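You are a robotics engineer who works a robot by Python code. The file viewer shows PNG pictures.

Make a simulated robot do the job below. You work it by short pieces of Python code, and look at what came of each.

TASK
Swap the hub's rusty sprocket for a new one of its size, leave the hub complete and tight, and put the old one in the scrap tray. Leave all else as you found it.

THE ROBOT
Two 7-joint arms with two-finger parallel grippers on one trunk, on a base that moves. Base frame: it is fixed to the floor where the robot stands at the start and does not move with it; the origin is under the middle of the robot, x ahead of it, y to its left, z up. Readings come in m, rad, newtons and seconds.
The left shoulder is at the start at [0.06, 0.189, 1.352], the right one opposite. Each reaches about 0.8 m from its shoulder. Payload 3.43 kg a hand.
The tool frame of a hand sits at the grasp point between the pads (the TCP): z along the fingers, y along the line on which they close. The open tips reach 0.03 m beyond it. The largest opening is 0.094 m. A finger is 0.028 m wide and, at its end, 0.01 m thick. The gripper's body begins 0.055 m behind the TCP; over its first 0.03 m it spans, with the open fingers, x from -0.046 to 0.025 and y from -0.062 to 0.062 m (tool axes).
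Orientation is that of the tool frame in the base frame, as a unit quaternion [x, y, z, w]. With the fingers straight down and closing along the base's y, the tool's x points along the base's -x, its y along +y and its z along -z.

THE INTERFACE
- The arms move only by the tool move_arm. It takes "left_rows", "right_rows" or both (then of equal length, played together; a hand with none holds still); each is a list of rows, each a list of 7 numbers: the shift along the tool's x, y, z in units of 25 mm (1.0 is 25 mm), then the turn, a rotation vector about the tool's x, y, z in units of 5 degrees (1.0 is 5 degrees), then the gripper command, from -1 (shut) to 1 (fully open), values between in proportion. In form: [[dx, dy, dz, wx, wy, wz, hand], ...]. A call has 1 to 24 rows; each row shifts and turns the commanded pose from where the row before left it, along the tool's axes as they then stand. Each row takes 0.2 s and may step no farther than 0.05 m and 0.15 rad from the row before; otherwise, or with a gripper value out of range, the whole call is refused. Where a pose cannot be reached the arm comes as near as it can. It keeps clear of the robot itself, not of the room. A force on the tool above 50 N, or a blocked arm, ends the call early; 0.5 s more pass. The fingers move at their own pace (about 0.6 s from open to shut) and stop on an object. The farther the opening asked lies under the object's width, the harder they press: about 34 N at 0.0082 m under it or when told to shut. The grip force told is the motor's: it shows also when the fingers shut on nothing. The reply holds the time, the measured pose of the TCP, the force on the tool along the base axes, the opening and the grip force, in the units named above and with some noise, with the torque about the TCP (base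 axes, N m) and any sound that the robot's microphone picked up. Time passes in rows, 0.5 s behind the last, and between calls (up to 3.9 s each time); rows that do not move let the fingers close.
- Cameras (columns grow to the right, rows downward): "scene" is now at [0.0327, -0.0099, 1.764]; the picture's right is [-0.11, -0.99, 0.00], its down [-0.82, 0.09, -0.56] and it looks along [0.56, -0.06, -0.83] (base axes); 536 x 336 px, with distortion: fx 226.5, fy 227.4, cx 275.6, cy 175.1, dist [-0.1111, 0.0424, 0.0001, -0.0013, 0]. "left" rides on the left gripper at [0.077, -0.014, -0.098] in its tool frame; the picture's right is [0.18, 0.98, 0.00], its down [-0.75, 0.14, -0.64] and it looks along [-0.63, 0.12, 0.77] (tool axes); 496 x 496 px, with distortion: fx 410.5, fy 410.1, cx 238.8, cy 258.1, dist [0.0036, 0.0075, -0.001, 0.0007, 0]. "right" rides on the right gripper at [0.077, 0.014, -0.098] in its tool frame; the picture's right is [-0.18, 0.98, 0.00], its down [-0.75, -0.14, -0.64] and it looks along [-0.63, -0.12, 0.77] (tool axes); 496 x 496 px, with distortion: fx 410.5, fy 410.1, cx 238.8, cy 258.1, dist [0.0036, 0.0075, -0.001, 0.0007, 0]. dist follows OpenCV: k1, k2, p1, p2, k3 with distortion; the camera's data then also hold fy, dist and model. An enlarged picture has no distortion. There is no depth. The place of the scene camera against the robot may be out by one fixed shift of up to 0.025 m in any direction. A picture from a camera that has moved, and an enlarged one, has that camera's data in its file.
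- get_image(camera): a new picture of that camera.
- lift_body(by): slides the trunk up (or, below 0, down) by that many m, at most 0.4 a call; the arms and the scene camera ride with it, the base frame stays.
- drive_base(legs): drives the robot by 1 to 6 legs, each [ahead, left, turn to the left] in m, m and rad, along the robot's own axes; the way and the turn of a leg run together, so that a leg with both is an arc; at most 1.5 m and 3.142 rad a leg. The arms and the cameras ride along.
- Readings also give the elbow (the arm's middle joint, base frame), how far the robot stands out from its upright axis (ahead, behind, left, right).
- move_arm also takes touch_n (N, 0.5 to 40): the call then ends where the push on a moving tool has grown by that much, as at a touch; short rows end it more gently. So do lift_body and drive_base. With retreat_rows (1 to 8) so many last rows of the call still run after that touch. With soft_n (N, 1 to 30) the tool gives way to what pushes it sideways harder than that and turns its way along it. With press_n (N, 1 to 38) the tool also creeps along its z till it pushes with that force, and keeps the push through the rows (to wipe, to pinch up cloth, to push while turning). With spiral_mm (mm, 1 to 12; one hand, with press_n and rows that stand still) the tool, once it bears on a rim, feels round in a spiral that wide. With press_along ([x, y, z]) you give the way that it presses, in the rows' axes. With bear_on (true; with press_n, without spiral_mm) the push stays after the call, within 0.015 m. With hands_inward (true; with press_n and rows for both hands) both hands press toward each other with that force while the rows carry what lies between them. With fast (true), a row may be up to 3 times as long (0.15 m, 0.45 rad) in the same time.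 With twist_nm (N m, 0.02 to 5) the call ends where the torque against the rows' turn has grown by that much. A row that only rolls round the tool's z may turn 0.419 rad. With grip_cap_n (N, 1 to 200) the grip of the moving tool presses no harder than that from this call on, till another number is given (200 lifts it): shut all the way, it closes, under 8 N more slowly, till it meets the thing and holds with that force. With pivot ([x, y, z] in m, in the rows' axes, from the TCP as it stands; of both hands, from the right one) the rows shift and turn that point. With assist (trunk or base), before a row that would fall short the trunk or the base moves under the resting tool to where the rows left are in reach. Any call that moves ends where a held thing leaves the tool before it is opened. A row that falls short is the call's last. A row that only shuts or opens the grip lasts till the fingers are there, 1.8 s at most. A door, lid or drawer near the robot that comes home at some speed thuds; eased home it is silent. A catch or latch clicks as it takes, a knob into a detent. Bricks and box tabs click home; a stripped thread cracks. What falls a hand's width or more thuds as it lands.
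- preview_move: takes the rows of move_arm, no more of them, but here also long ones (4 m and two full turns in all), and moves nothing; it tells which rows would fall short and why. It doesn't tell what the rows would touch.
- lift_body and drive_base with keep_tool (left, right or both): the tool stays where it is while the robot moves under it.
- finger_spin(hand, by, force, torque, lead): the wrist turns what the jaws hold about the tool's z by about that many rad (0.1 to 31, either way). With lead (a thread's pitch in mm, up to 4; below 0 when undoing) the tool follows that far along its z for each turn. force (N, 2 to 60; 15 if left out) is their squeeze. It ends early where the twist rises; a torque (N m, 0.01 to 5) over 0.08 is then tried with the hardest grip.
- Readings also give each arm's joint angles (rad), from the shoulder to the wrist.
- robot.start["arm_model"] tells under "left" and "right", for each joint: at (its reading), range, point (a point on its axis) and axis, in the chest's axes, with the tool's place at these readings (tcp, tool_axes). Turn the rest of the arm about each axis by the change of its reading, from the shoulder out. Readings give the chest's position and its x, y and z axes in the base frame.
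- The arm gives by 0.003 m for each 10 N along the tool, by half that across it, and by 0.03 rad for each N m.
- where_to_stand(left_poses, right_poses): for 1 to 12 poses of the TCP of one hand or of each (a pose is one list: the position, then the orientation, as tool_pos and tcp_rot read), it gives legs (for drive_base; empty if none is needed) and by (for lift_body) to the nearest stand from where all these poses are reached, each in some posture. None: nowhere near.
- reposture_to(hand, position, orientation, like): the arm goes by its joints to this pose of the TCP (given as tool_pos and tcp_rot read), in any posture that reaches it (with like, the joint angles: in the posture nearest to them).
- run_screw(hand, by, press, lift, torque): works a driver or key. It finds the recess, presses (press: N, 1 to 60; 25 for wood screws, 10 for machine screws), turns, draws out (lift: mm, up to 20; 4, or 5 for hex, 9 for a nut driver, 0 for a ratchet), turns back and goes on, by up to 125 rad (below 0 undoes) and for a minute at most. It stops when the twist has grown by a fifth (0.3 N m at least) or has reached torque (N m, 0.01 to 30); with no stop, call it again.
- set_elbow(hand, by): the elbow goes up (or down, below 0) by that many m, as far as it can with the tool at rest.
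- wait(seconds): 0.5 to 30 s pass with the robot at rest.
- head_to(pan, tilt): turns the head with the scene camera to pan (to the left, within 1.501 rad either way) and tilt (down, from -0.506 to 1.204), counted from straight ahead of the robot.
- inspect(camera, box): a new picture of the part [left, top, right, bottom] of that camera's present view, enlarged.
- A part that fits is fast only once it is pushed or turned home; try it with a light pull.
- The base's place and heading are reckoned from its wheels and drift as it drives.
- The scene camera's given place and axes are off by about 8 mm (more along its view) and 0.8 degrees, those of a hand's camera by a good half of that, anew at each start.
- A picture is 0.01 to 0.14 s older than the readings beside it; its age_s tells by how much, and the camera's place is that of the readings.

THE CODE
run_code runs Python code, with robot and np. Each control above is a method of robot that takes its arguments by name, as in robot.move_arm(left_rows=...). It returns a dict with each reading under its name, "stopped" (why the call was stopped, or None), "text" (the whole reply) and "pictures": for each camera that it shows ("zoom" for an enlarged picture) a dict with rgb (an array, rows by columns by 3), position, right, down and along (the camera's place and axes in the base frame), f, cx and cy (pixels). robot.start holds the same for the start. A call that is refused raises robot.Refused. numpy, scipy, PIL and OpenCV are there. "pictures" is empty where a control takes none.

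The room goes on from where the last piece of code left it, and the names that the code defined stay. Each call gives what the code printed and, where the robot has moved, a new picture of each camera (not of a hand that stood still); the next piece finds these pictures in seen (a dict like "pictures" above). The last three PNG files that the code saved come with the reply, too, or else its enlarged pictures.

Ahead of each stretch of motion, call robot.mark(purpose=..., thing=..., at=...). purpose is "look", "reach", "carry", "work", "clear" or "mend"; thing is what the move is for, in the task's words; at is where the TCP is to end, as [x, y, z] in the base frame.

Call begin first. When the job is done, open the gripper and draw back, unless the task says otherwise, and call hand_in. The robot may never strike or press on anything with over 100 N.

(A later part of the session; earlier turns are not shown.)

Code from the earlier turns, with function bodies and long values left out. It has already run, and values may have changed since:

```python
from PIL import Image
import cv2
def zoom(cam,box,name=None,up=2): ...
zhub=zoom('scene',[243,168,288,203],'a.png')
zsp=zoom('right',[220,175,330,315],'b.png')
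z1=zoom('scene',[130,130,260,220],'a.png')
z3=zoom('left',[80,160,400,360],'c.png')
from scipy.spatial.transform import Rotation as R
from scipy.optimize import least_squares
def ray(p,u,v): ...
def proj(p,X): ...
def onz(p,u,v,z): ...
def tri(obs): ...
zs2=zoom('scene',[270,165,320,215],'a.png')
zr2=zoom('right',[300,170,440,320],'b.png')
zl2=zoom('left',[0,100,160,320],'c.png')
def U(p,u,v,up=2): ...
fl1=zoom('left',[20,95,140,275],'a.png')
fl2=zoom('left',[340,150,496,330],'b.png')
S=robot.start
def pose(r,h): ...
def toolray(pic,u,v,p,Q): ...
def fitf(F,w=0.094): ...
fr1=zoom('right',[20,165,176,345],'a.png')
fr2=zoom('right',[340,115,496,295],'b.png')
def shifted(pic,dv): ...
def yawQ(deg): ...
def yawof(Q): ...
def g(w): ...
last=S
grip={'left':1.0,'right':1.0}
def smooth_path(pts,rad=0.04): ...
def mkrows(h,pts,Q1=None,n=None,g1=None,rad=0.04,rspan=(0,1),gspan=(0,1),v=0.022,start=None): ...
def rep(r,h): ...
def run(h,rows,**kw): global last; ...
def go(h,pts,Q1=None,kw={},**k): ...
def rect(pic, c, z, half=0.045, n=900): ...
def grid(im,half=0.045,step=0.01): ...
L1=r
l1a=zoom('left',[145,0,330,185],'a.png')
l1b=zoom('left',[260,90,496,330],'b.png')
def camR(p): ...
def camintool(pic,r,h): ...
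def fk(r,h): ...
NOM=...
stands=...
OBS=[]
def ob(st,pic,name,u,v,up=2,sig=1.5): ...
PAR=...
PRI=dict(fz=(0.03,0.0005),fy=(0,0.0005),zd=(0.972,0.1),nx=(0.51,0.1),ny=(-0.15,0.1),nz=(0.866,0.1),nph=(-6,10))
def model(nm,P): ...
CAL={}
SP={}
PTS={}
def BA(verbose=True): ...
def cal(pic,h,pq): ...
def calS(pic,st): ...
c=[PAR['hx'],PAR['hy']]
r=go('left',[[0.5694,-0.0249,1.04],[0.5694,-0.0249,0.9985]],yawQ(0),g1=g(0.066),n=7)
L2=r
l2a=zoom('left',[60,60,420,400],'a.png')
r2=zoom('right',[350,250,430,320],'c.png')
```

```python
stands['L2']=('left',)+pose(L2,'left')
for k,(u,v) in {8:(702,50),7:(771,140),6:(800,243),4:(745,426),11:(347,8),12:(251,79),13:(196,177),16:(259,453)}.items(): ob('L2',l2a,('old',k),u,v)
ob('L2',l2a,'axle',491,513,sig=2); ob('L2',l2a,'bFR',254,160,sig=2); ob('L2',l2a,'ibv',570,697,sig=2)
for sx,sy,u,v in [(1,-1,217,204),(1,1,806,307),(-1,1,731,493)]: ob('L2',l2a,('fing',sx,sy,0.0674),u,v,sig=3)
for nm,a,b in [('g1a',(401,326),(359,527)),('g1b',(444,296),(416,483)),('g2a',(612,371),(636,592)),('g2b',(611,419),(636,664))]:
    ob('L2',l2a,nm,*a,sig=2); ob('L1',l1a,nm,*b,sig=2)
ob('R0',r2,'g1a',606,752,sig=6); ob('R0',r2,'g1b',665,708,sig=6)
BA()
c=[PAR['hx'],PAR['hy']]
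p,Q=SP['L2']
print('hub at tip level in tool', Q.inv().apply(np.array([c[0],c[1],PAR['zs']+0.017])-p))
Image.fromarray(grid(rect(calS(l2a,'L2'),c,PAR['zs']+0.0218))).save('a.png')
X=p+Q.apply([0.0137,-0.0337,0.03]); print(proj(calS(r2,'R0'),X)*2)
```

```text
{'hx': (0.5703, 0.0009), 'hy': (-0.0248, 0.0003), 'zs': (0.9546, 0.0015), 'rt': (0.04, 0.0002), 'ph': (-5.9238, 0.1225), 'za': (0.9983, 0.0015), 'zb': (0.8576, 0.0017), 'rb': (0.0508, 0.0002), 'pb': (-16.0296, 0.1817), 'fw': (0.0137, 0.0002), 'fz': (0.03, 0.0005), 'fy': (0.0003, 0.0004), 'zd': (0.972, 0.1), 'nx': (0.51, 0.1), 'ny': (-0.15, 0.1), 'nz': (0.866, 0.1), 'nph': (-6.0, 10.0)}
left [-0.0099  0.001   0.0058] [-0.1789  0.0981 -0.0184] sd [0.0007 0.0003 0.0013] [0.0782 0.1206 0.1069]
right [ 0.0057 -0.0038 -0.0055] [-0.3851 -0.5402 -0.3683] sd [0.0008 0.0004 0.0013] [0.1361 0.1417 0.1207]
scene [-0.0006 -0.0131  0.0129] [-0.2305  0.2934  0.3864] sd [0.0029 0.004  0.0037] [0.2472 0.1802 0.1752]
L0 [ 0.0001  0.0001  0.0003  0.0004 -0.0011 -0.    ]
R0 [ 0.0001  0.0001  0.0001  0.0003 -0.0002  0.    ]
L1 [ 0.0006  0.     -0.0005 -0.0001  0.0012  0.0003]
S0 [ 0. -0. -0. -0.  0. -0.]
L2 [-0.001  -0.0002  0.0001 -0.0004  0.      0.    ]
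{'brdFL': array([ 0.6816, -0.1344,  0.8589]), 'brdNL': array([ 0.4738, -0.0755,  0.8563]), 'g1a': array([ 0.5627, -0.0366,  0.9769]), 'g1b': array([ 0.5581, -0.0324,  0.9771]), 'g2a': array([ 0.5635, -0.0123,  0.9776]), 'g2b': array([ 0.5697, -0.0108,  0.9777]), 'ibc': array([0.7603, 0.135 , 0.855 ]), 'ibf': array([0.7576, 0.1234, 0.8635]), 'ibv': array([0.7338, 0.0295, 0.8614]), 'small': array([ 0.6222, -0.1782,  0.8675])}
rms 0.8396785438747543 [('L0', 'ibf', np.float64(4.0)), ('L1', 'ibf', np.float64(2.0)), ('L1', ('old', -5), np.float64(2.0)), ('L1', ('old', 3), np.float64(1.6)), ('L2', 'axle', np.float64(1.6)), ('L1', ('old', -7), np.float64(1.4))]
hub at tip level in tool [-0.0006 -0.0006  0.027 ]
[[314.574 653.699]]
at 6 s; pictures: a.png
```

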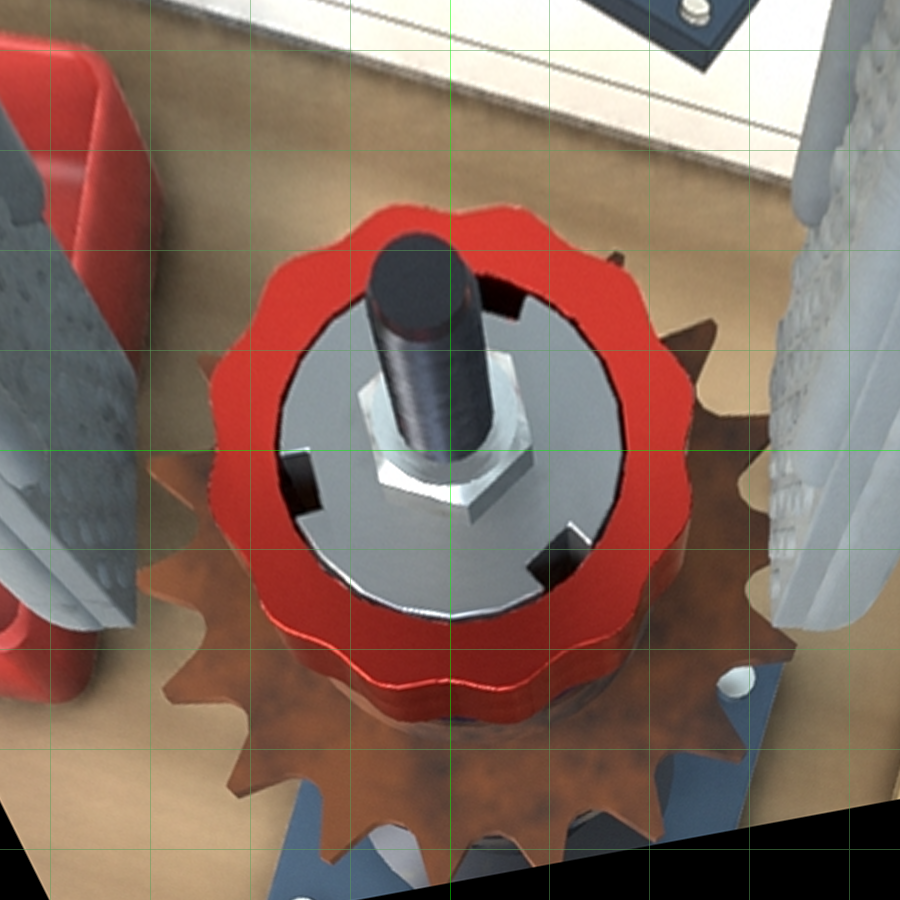

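```python
robot.mark(purpose='reach',thing='red lock ring on the hub',at=[0.5705,-0.0247,0.998])
p,Q=pose(last,'left')
r=go('left',[p+[0.0002,-0.0005,-0.0005]],yawQ(0),g1=g(0.041),n=4)
print(r['text'])
```

```text
left t 6.8 stop: None pos [ 0.5707 -0.0257  0.9978] yaw -0.11 z-axis [ 0.002 -0.006 -1.   ] F [1.4, 0.9, 2.8] T [0.02, 0.14, 0.06] w 0.0478 gf 26.4
clock: 6.8
left_tool_pos: [0.5707, -0.0257, 0.9978]
left_tcp_rot: [0.001, 1.0, -0.003, 0.001]
left_force: [1.4, 0.9, 2.8]
left_torque: [0.02, 0.14, 0.06]
left_gripper_width: 0.0478
left_gripper_force: 26.4
left_joint angles: [-0.398, 1.447, 0.065, 0.737, 0.005, 0.888, 0.393]
left_elbow: [0.3519, 0.0664, 1.346]
right_tool_pos: [0.3141, -0.1543, 1.1584]
right_tcp_rot: [0.0, 1.0, 0.0, -0.001]
right_force: [0.5, -0.4, -0.4]
right_torque: [0.01, -0.01, 0.0]
right_gripper_width: 0.0939
right_gripper_force: 0.0
right_joint angles: [-0.136, 0.175, 0.456, 2.241, 0.0, 0.272, 0.136]
right_elbow: [0.2103, -0.1706, 1.6168]
left joints allow a turn about the tool's z of: [3.316, -2.618]
trunk travel left (down, up): [-0.924, 0.066]
robot x, y, heading: [-0.001, 0.001, 0.006]
stands out: [0.621, 0.23, 0.274, 0.263]
chest position: [0.0021, -0.0001, 1.3512]
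chest axes: [[1.0, 0.0001, -0.0019], [-0.0001, 1.0, 0.0003], [0.0019, -0.0003, 1.0]]
head pan, tilt: [-0.108, 0.976]
at 7 s; pictures: scene, left
```

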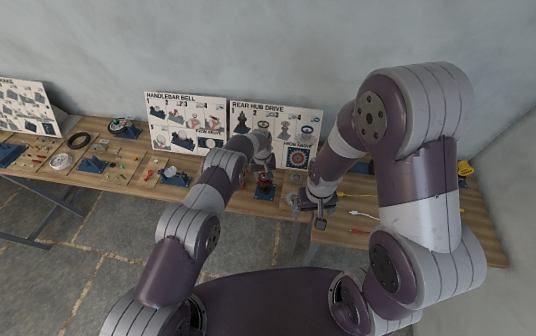

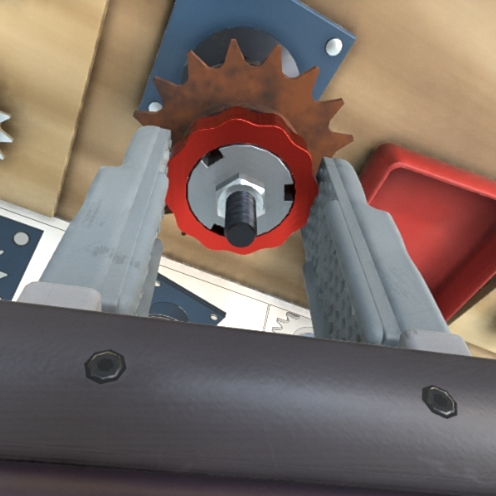

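```python
L3=last
l3a=zoom('left',[130,70,350,290]); r3=zoom('right',[350,250,430,320])
robot.mark(purpose='work',thing='red lock ring (unscrew)',at=[0.5705,-0.025,1.0])
r=robot.finger_spin(hand='left',by=-6.28,force=25,torque=1.5,lead=-1.5); last=r
print(r['text'])
L4=r
l4a=zoom('left',[130,70,350,290],'a.png'); s4=zoom('scene',[243,163,288,198],'b.png'); r4=zoom('right',[350,250,430,320],'c.png')
```

```text
clock: 24.0
left_tool_pos: [0.5706, -0.025, 0.9999]
left_tcp_rot: [0.0, 1.0, -0.01, -0.001]
left_force: [0.2, -0.1, -0.3]
left_mean force: [-0.04, -0.35, -2.75]
left_torque: [-0.02, -0.02, -0.01]
left_gripper_width: 0.0726
left_gripper_force: 0.2
left_joint angles: [-0.389, 1.412, 0.127, 0.703, 0.026, 0.892, 0.37]
left_elbow: [0.3518, 0.0698, 1.3493]
right_tool_pos: [0.3137, -0.1546, 1.1585]
right_tcp_rot: [0.0, 1.0, 0.0, -0.001]
right_force: [0.0, -0.4, -0.6]
right_mean force: [0.67, -0.04, 0.28]
right_torque: [-0.02, -0.02, -0.01]
right_gripper_width: 0.0939
right_gripper_force: 0.1
right_joint angles: [-0.136, 0.173, 0.456, 2.241, 0.0, 0.271, 0.136]
right_elbow: [0.2075, -0.1679, 1.6166]
trunk travel left (down, up): [-0.924, 0.066]
robot x, y, heading: [-0.001, 0.001, 0.006]
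stands out: [0.622, 0.23, 0.274, 0.263]
chest position: [0.0018, -0.0003, 1.3513]
chest axes: [[1.0, 0.0, -0.0017], [0.0, 1.0, 0.0004], [0.0017, -0.0004, 1.0]]
head pan, tilt: [-0.108, 0.976]
fingers rolled: -6.283
strokes: 4
at 24 s; pictures: scene, left, a.png, b.png, c.png
```

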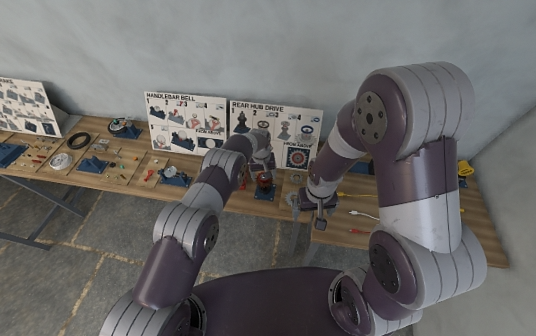

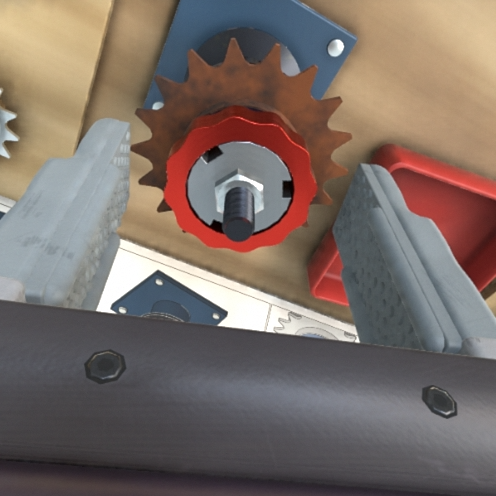

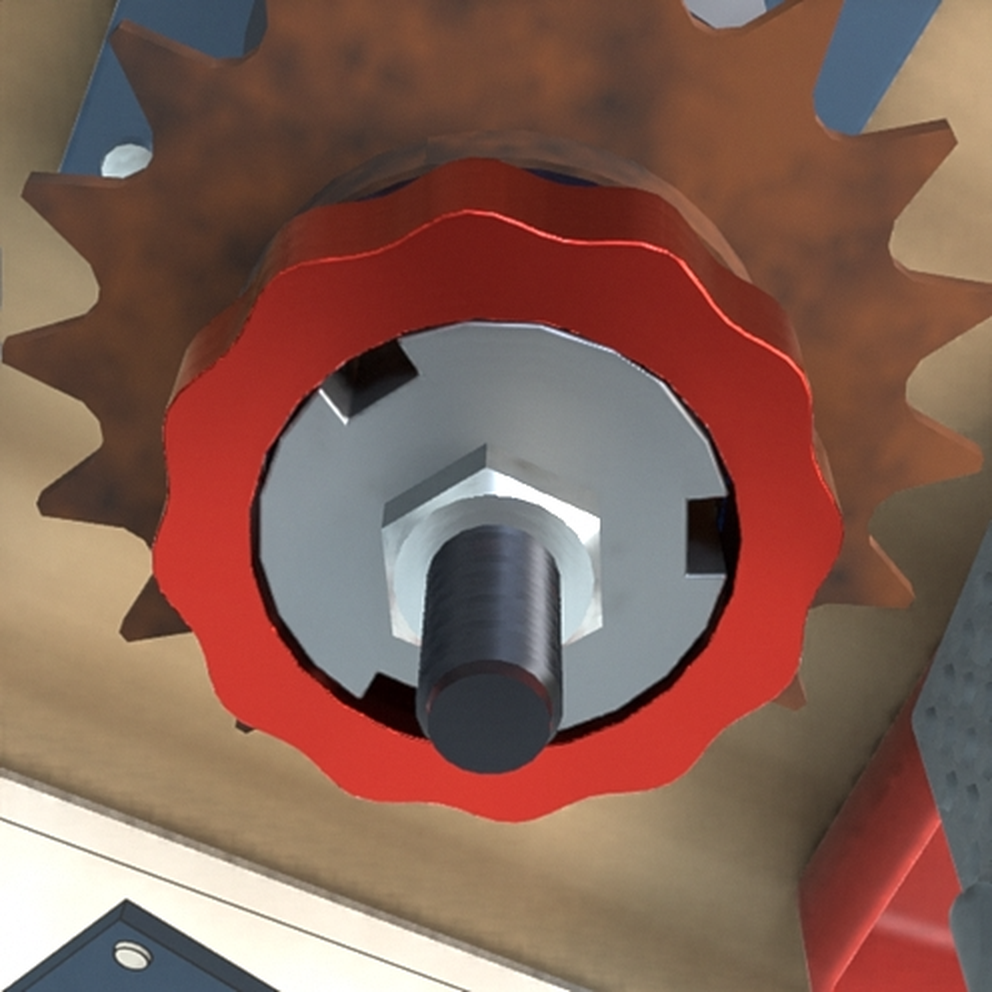

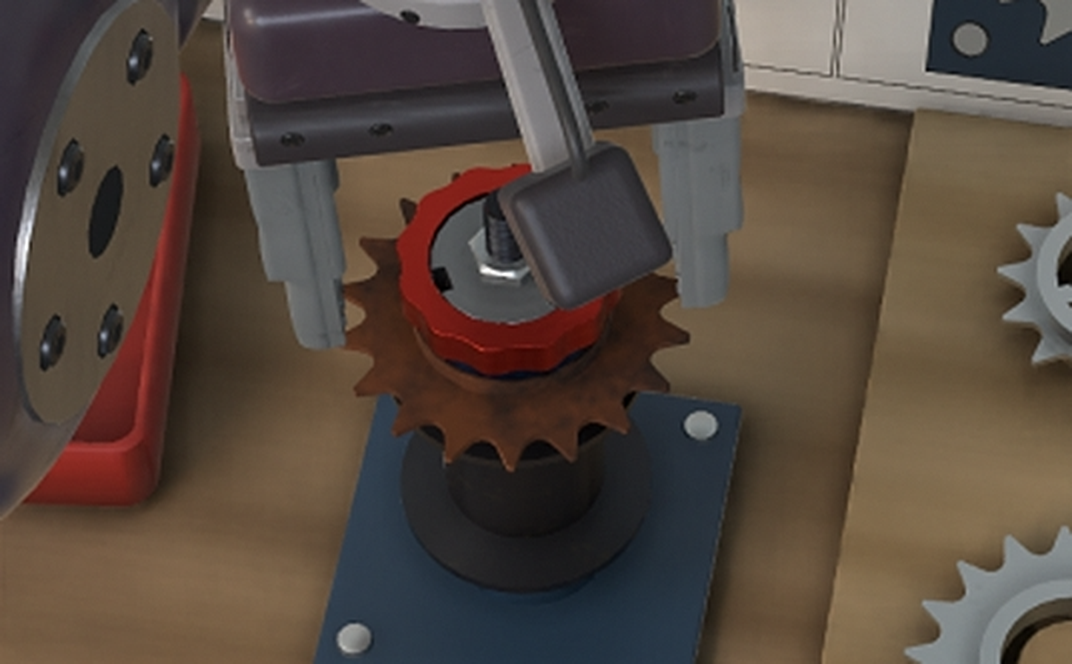

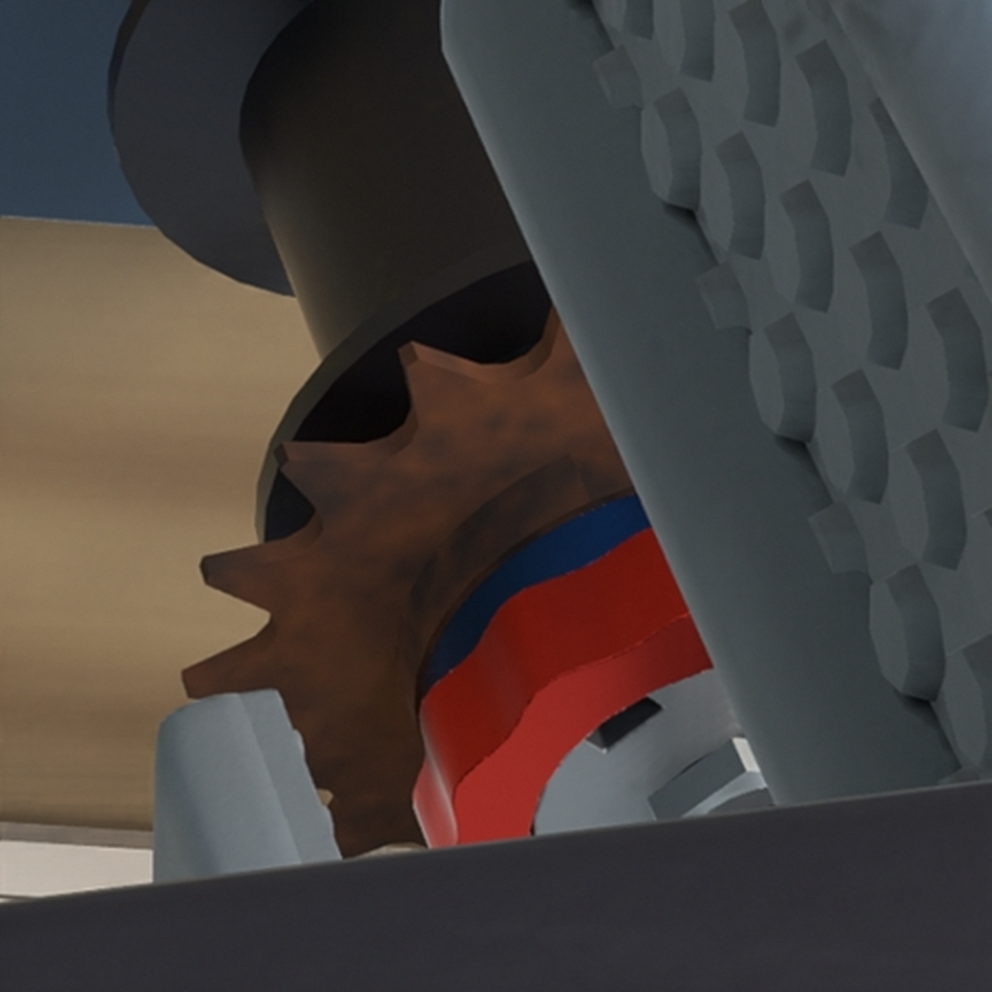

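```python
grip['left']=g(0.0726)
robot.mark(purpose='work',thing='red lock ring (unscrew)',at=[0.5705,-0.025,1.002])
r=go('left',[[0.5704,-0.0250,0.9992]],yawQ(0),g1=g(0.042),n=4)
```

```text
left t 24.9 stop: None pos [ 0.5691 -0.0251  0.9997] yaw -0.11 z-axis [-0.002  -0.01   -0.9999] F [-0.6, -1.2, -0.5] T [-0.2, -0.05, -0.04] w 0.0476 gf 21.4
at 25 s; pictures: scene, left
```

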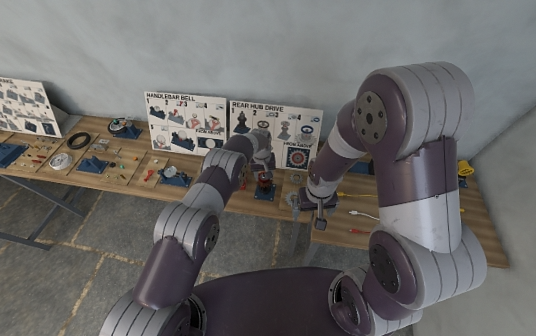

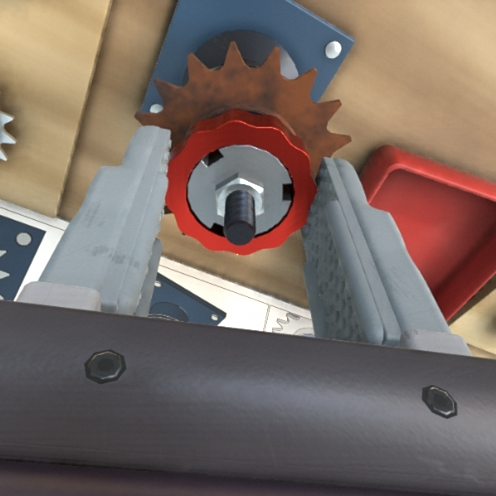

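```python
robot.mark(purpose='work',thing='red lock ring (unscrew)',at=[0.570,-0.025,1.004])
r=robot.finger_spin(hand='left',by=-18.85,force=20,torque=1.0,lead=-1.0); last=r
print(r['text'])
L5=r
l5a=zoom('left',[130,70,350,290],'a.png'); s5=zoom('scene',[243,163,288,198],'b.png'); r5=zoom('right',[350,250,430,320],'c.png')
```

```text
clock: 58.6
left_tool_pos: [0.5692, -0.0252, 1.0071]
left_tcp_rot: [0.908, -0.419, 0.004, -0.003]
left_force: [-0.1, 0.7, -0.1]
left_torque: [0.0, -0.05, -0.01]
left_gripper_width: 0.0476
left_gripper_force: 20.2
left_joint angles: [-0.401, 1.375, 0.161, 0.7, -0.007, 0.894, 2.683]
left_elbow: [0.3489, 0.0685, 1.3536]
right_tool_pos: [0.314, -0.1547, 1.1584]
right_tcp_rot: [0.0, 1.0, 0.0, -0.001]
right_force: [-0.1, -0.1, -0.3]
right_torque: [0.02, 0.02, -0.01]
right_gripper_width: 0.0939
right_gripper_force: 0.1
right_joint angles: [-0.136, 0.173, 0.456, 2.241, 0.0, 0.272, 0.136]
right_elbow: [0.2075, -0.1679, 1.6166]
trunk travel left (down, up): [-0.924, 0.066]
robot x, y, heading: [-0.001, 0.001, 0.006]
stands out: [0.656, 0.23, 0.274, 0.263]
chest position: [0.0022, -0.0005, 1.3512]
chest axes: [[1.0, 0.0, -0.002], [0.0, 1.0, 0.0006], [0.002, -0.0006, 1.0]]
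head pan, tilt: [-0.108, 0.976]
fingers rolled: -14.835
strokes: 6
stopped: it has come off its thread and is still held
at 59 s; pictures: scene, left, a.png, b.png, c.png
```

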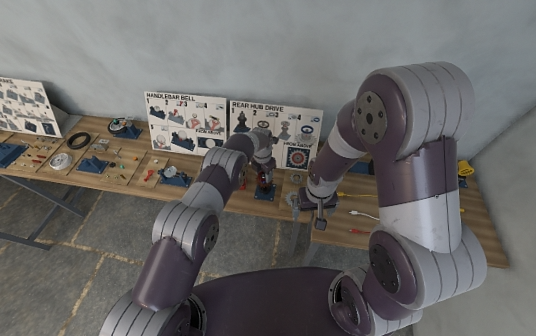

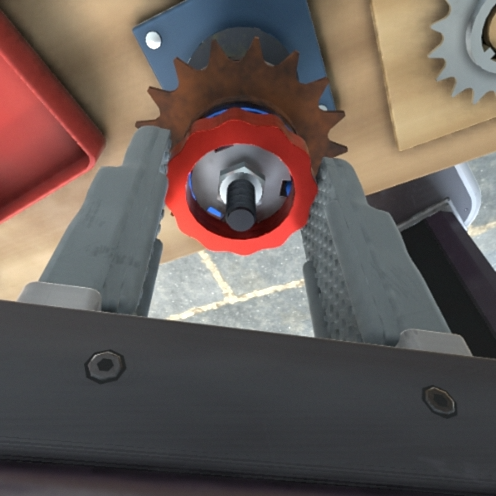

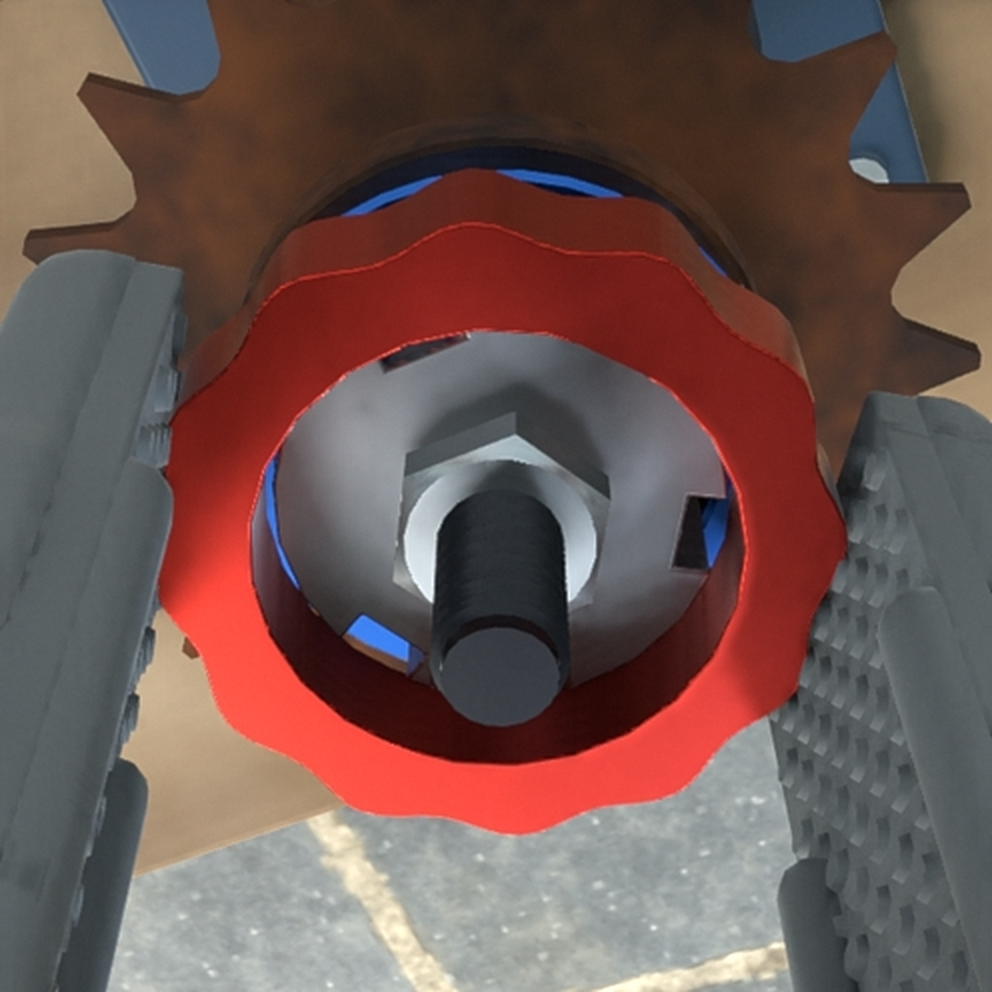

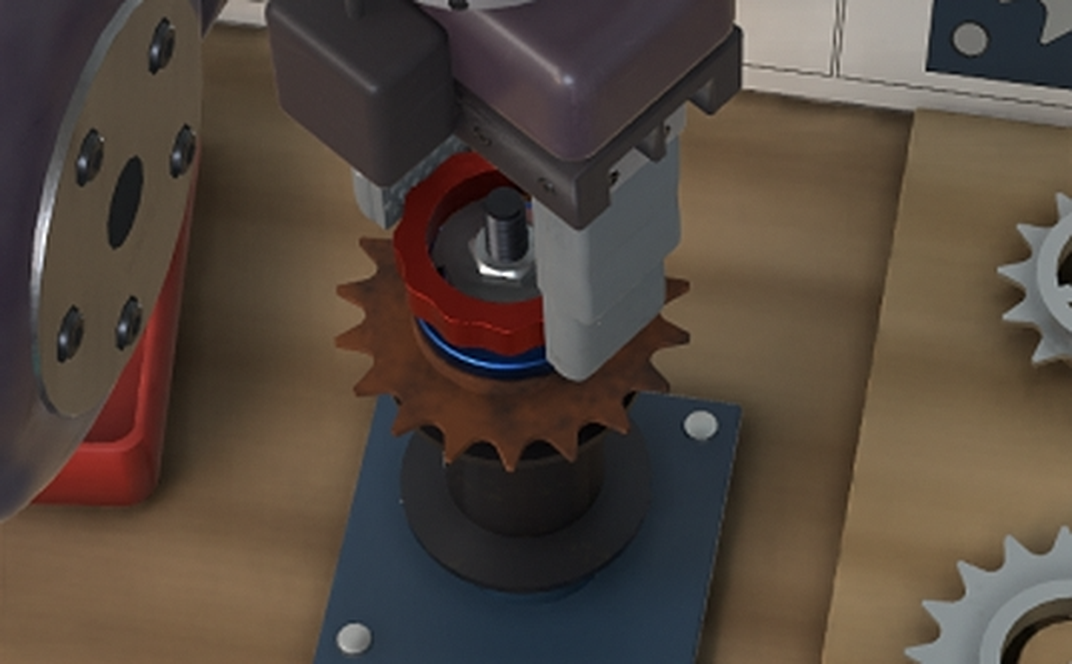

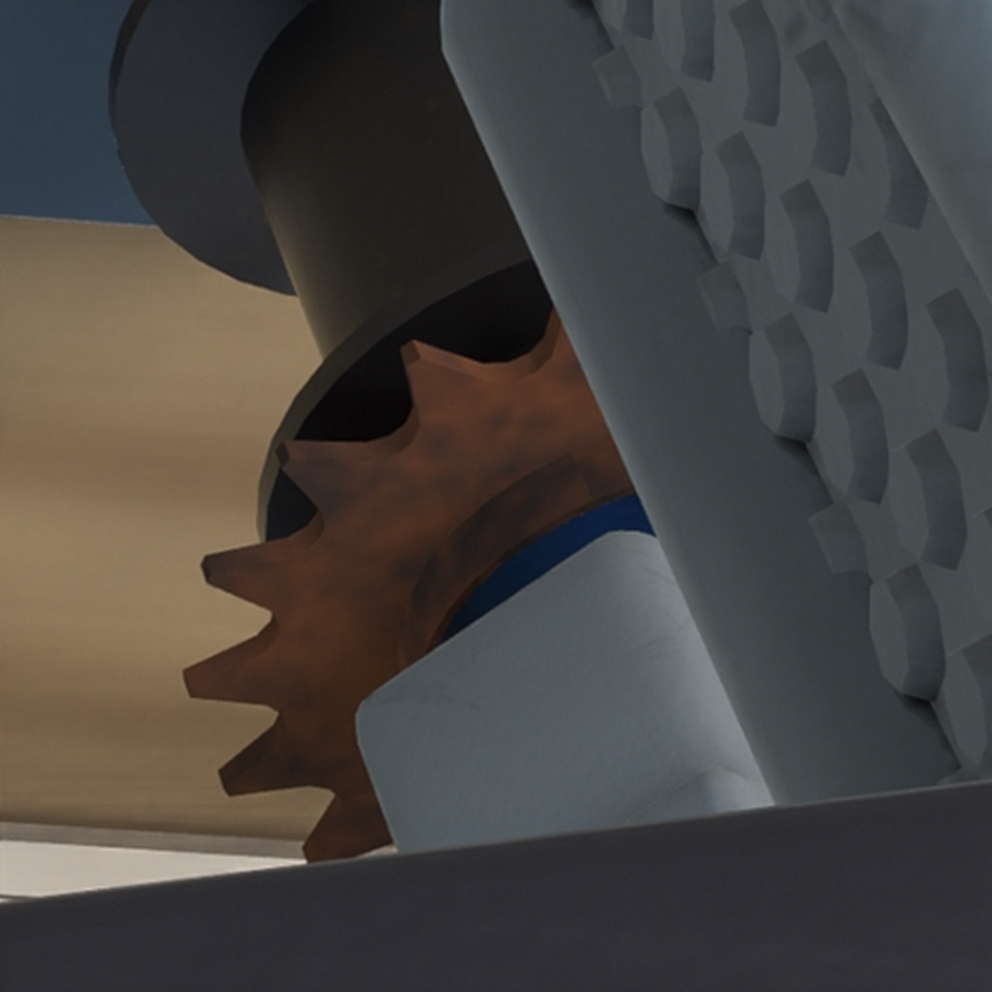

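```python
stands['L5']=('left',)+pose(L5,'left'); print(yawof(stands['L5'][2]))
l5b=zoom('left',[120,0,360,200],'a.png'); l5c=zoom('left',[360,0,496,160],'b.png')
pc=cal(l5b,'left',pose(L5,'left'))
for k in range(18): print(k,proj(pc,model(('old',k),PAR))*2+0.5)
for b in ('bNL','bNR','bFR','bFL'): print(b,proj(pc,model(b,PAR))*2+0.5)
print('axle',proj(cal(l5a,'left',pose(L5,'left')),model('axle',PAR))*2+0.5)
for b in ('g1a','g1b','g2a','g2b'): print(b,proj(cal(l5a,'left',pose(L5,'left')),PTS[b])*2+0.5)
print('brdNL',proj(cal(l5c,'left',pose(L5,'left')),PTS['brdNL'])*2+0.5)
```

```text
130.45891962229518
0 [[213.0195 225.5222]]
1 [[101.2187 350.971 ]]
2 [[ 49.3416 499.4689]]
3 [[ 55.7508 647.3255]]
4 [[110.7377 777.2643]]
5 [[201.7901 878.8379]]
6 [[316.7119 946.6756]]
7 [[444.6719 978.4304]]
8 [[575.9725 973.2994]]
9 [[701.2322 931.3419]]
10 [[810.438  853.6058]]
11 [[892.2511 743.0678]]
12 [[934.0895 606.3504]]
13 [[923.7604 455.8434]]
14 [[853.3417 311.0497]]
15 [[724.8645 197.0214]]
16 [[554.845  138.1052]]
17 [[372.9577 148.5022]]
bNL [[368.8838 638.9671]]
bNR [[825.439  456.7181]]
bFR [[ 657.9298 -108.1517]]
bFL [[126.9935 156.142 ]]
axle [[486.7675 656.3544]]
g1a [[677.7706 478.3119]]
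g1b [[667.7227 552.7476]]
g2a [[418.568  649.6956]]
g2b [[352.4498 607.5089]]
brdNL [[378.9018 913.1975]]
at 59 s; pictures: a.png, b.png
```

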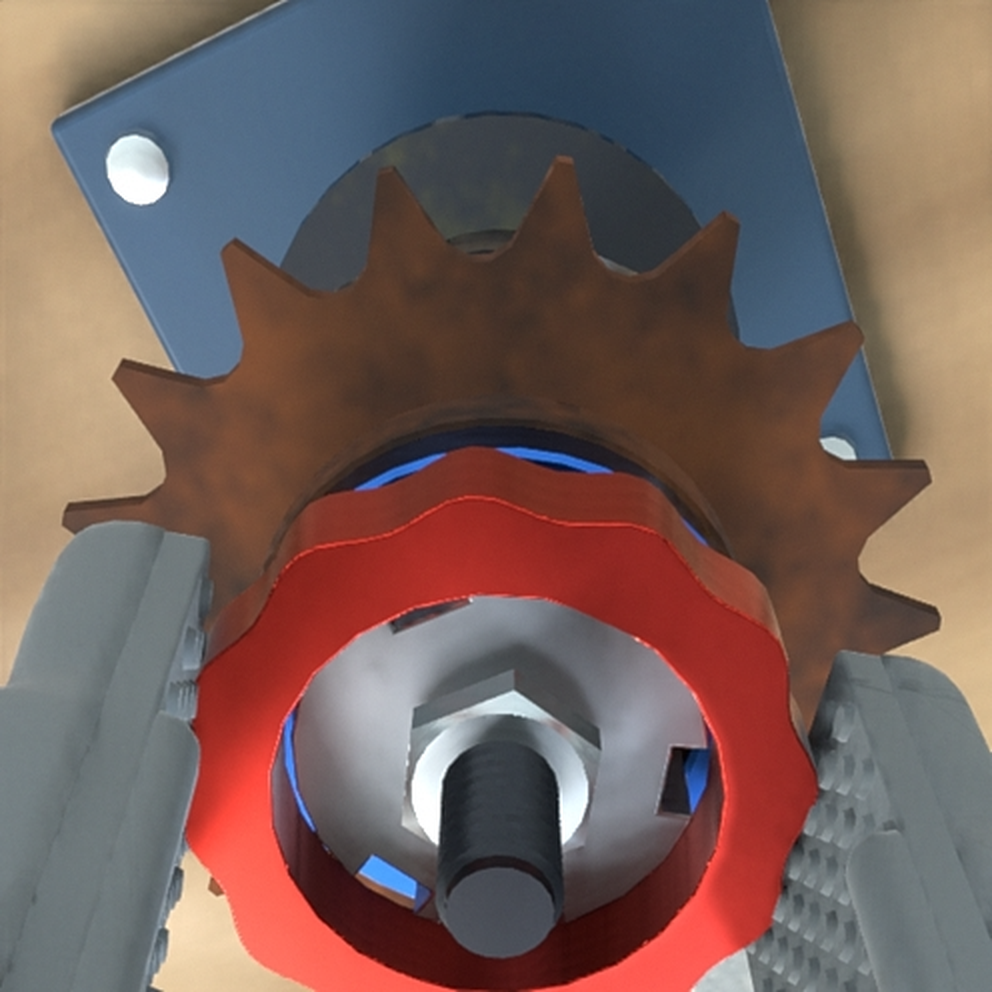

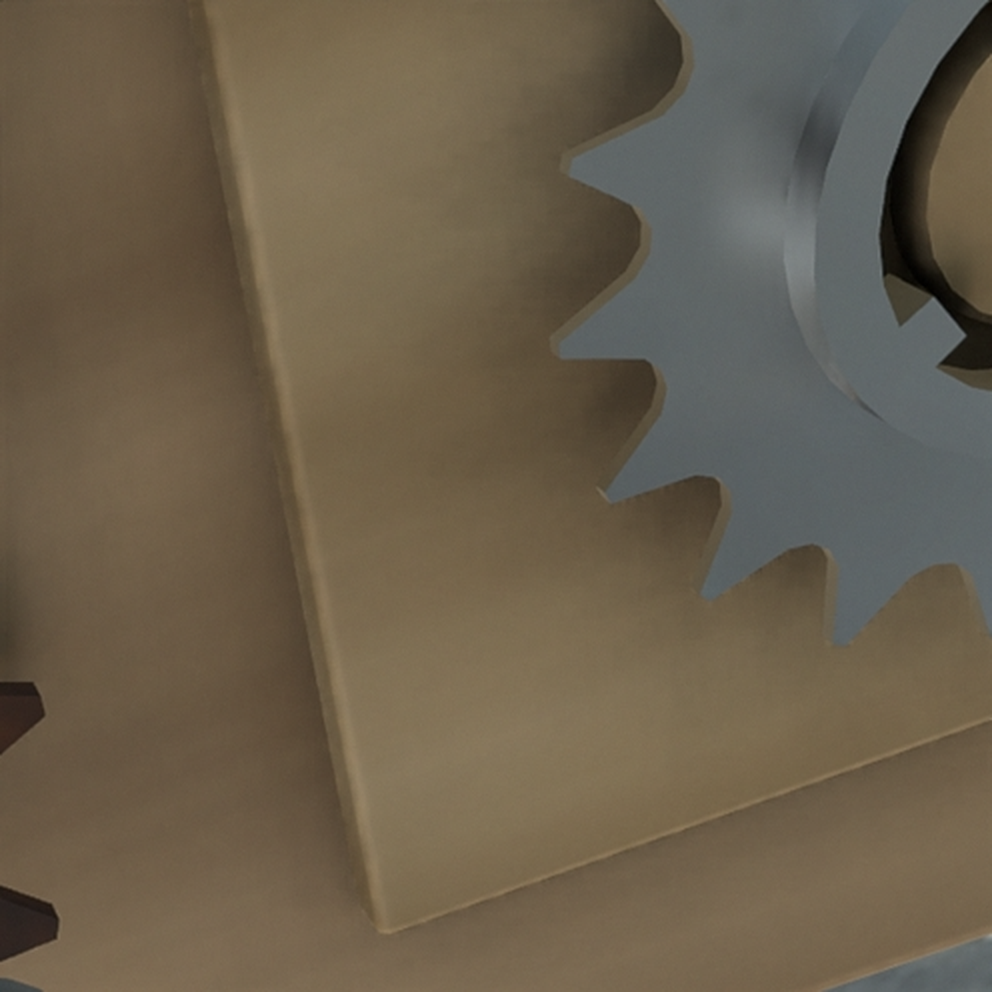

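```python
for k,(u,v) in {0:(229,247),1:(117,372),2:(64,520),17:(385,171),16:(564,161),15:(732,219),14:(858,332),13:(929,474),12:(939,621)}.items(): ob('L5',l5b,('old',k),u,v,sig=2)
ob('L5',l5b,'bFL',137,171,sig=2); ob('L5',l5a,'axle',500,677,sig=2); ob('L5',l5a,'g1a',685,494,sig=2); ob('L5',l5a,'g1b',673,569,sig=2); ob('L5',l5a,'g2b',361,614,sig=4)
ob('L5',l5c,'brdNL',388,930,sig=6)
for k,(u,v) in zip(range(9,9-18,-1),[(496,98),(582,105),(659,138),(715,191),(743,260),(740,331),(708,395),(653,448),(584,485),(503,501),(425,495),(353,468),(297,422),(263,362),(257,293),(281,222),(333,161),(407,117)]):
    ob('R0',zsp,('new',k),u,v,sig=2)
BA(False)
pc=calS(l5c,'L5')
for k in range(3,10): print(k,proj(pc,model(('new',k),PAR))*2+0.5)
pc=calS(zs2,'S0')
for k in range(0,10): print(k,proj(pc,model(('new',k),PAR))*2+0.5)
```

```text
3 [[580.0979 172.0576]]
4 [[569.4703 355.843 ]]
5 [[617.8799 502.5696]]
6 [[715.2273 601.9886]]
7 [[849.8898 648.7061]]
8 [[1009.6337  640.5757]]
9 [[1181.4968  577.8944]]
0 [[513.3433 340.5624]]
1 [[473.7749 347.1747]]
2 [[439.5097 365.3661]]
3 [[414.5434 393.1768]]
4 [[401.9534 427.5205]]
5 [[403.5024 464.4336]]
6 [[419.3175 499.4673]]
7 [[447.7275 528.2158]]
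8 [[485.3477 546.9296]]
9 [[527.4629 553.1023]]
at 59 s; pictures: none, as the robot has not moved
```

```python
for k,(u,v) in {3:(571,168),4:(561,352),5:(609,498),6:(707,598),7:(842,644)}.items(): ob('L5',l5c,('new',k),u,v,sig=2.5)
for k,(u,v) in {0:(513,341),1:(474,347),2:(439,365),3:(414,393),4:(401,428),5:(403,464),6:(419,499),7:(447,528)}.items(): ob('S0',zs2,('new',k),u,v,sig=3)
BA()
c=[PAR['hx'],PAR['hy']]
def circ(c,z,r,n=120): a=np.linspace(0,2*np.pi,n); return np.stack([c[0]+r*np.cos(a),c[1]+r*np.sin(a),np.full(n,z)],1)
def overlay(pic,curves,name,up=2):
    im=cv2.resize(pic['rgb'],None,fx=up,fy=up,interpolation=cv2.INTER_CUBIC)
    im=(255*(im/255.)**0.7).astype(np.uint8)
    cols=[(0,255,0),(255,255,0),(0,255,255),(255,0,255),(255,255,255),(255,128,0)]
    for i,C in enumerate(curves):
        for u,v in (proj(pic,C)+0.5)*up-0.5: 
            if abs(u)<5000 and abs(v)<5000: cv2.circle(im,(int(round(u)),int(round(v))),1,cols[i%6],-1)
    Image.fromarray(im).save(name)
zs=PAR['zs']
overlay(calS(r2,'R0'),[circ(c,zs,0.0225),circ(c,zs+0.007,0.0225),circ(c,zs+0.013,0.025),circ(c,zs+0.022,0.025)],'a.png')
overlay(calS(l5a,'L5'),[circ(c,zs,0.0225),circ(c,zs+0.007,0.0215),circ(c,zs+0.013,0.0215),circ(c,zs+0.0228,0.017)],'b.png')
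im=np.hstack([grid(rect(calS(z3,'L0'),[0.65,0.1],0.881,0.1,700),0.1,0.02),grid(rect(calS(l1b,'L1'),[0.65,0.1],0.881,0.1,700),0.1,0.02)])
Image.fromarray(im).save('c.png')
```

```text
{'hx': (0.5691, 0.0003), 'hy': (-0.0249, 0.0003), 'zs': (0.9559, 0.0008), 'rt': (0.04, 0.0001), 'ph': (-5.903, 0.1078), 'za': (0.9997, 0.0008), 'zb': (0.8585, 0.001), 'rb': (0.0508, 0.0002), 'pb': (-16.0368, 0.1657), 'fw': (0.0138, 0.0001), 'fz': (0.03, 0.0005), 'fy': (0.0008, 0.0003), 'zd': (0.972, 0.1), 'nx': (0.5082, 0.0004), 'ny': (-0.1475, 0.0004), 'nz': (0.8706, 0.0009), 'nph': (-5.8776, 0.1476)}
left [-0.0094  0.0009  0.0044] [-0.1602  0.1881 -0.0209] sd [0.0005 0.0002 0.0008] [0.0618 0.0903 0.094 ]
right [ 0.0062 -0.0037 -0.0068] [-0.3709 -0.4584 -0.3478] sd [0.0006 0.0004 0.001 ] [0.1213 0.1213 0.1075]
scene [-0.0001 -0.0147  0.0119] [-0.3391  0.2788  0.3654] sd [0.0028 0.0034 0.003 ] [0.2063 0.1719 0.1473]
L0 [ 0.0001  0.0002  0.0003  0.0005 -0.001   0.    ]
R0 [ 0.0001  0.0001  0.0001  0.0003 -0.0002 -0.    ]
L1 [ 0.0004  0.     -0.0007 -0.0001  0.0012  0.0004]
S0 [ 0. -0. -0.  0.  0. -0.]
L2 [-0.0013 -0.0002 -0.0001 -0.0005  0.      0.0001]
L5 [ 0.0001 -0.0001  0.0003 -0.0001 -0.     -0.0002]
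{'brdFL': array([ 0.6806, -0.1345,  0.8596]), 'brdNL': array([ 0.4724, -0.0757,  0.8579]), 'g1a': array([ 0.5617, -0.0367,  0.9779]), 'g1b': array([ 0.5571, -0.0324,  0.9782]), 'g2a': array([ 0.5624, -0.0124,  0.9788]), 'g2b': array([ 0.569 , -0.0109,  0.9781]), 'ibc': array([0.7591, 0.1349, 0.8556]), 'ibf': array([0.7564, 0.1233, 0.8642]), 'ibv': array([0.7327, 0.0294, 0.8621]), 'small': array([ 0.6212, -0.1783,  0.8682])}
rms 0.7508689352361235 [('L0', 'ibf', np.float64(4.0)), ('L1', 'ibf', np.float64(2.0)), ('L1', ('old', -5), np.float64(1.9)), ('L1', ('old', 3), np.float64(1.7)), ('L2', 'axle', np.float64(1.5)), ('L1', ('old', -7), np.float64(1.4))]
at 59 s; pictures: a.png, b.png, c.png
```

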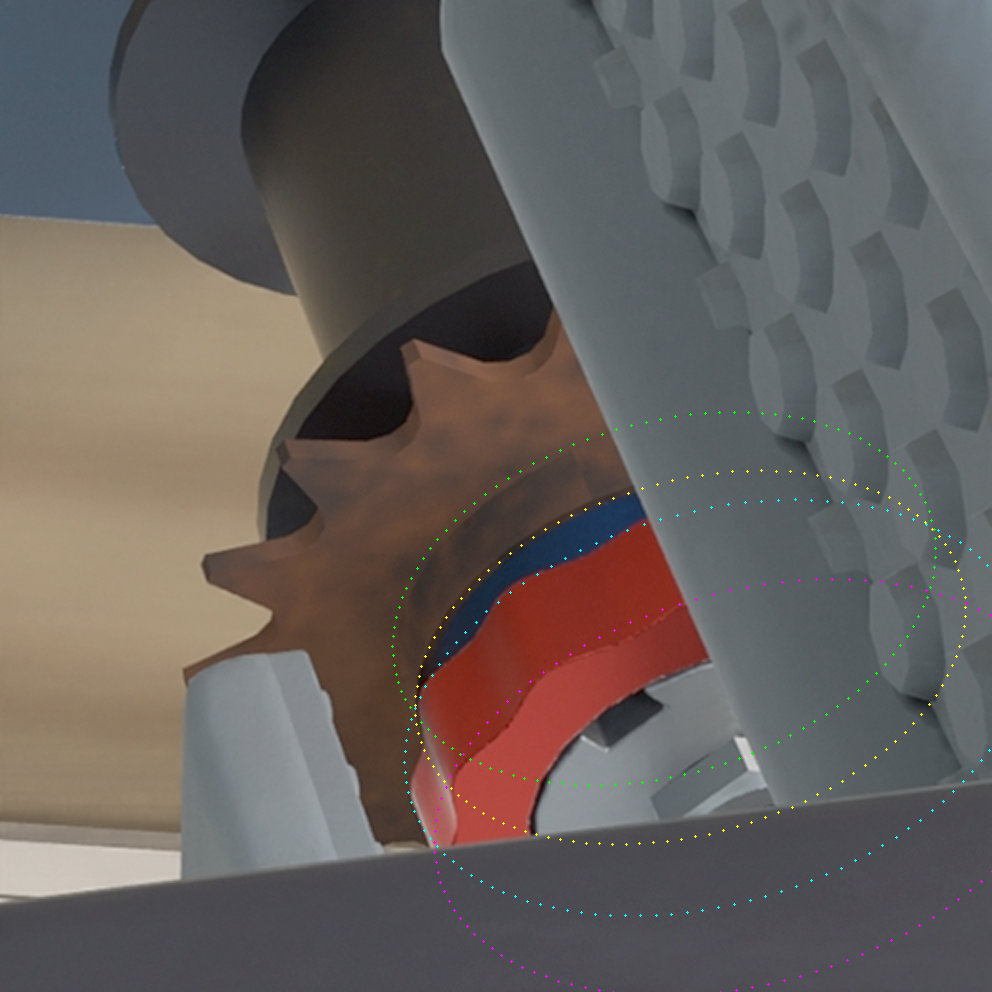

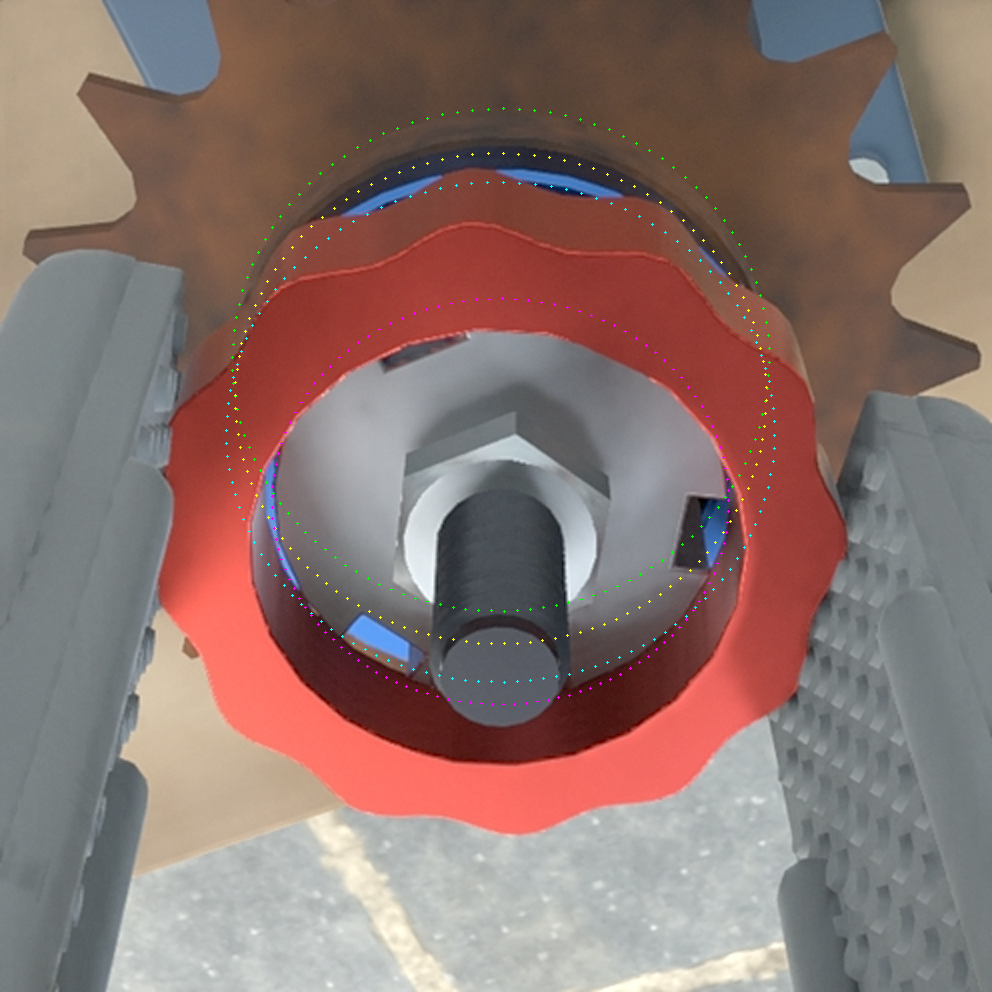

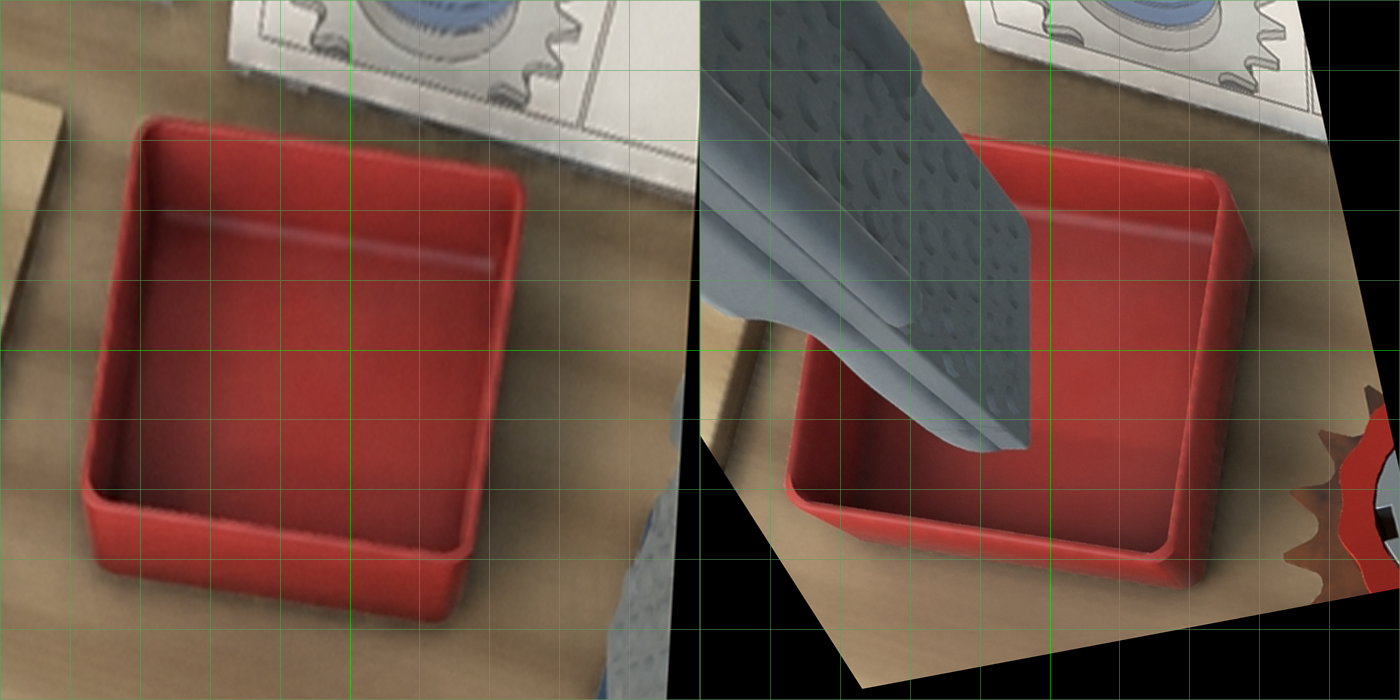

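```python
grip['left']=g(0.0426)
p,Q=pose(last,'left'); RING_OFF=(p.copy(),Q)
PARK=[0.39,0.25,1.15]
rows=mkrows('left',[p+[0,0,0.075],PARK],n=16,rad=0.04)
print(robot.preview_move(left_rows=rows)['text'])
robot.mark(purpose='carry',thing='red lock ring (lift off and hold aside)',at=PARK)
r=run('left',rows); L6=r
l6a=zoom('left',[130,70,350,290],'a.png')
```

```text
every row is in reach
left t 62.8 stop: None pos [0.3913 0.2506 1.1496] yaw 130.46 z-axis [ 0.0098  0.0021 -1.    ] F [-1.1, 0.7, -1.0] T [0.01, 0.02, -0.05] w 0.0476 gf 20.3
at 63 s; pictures: scene, left, a.png
```

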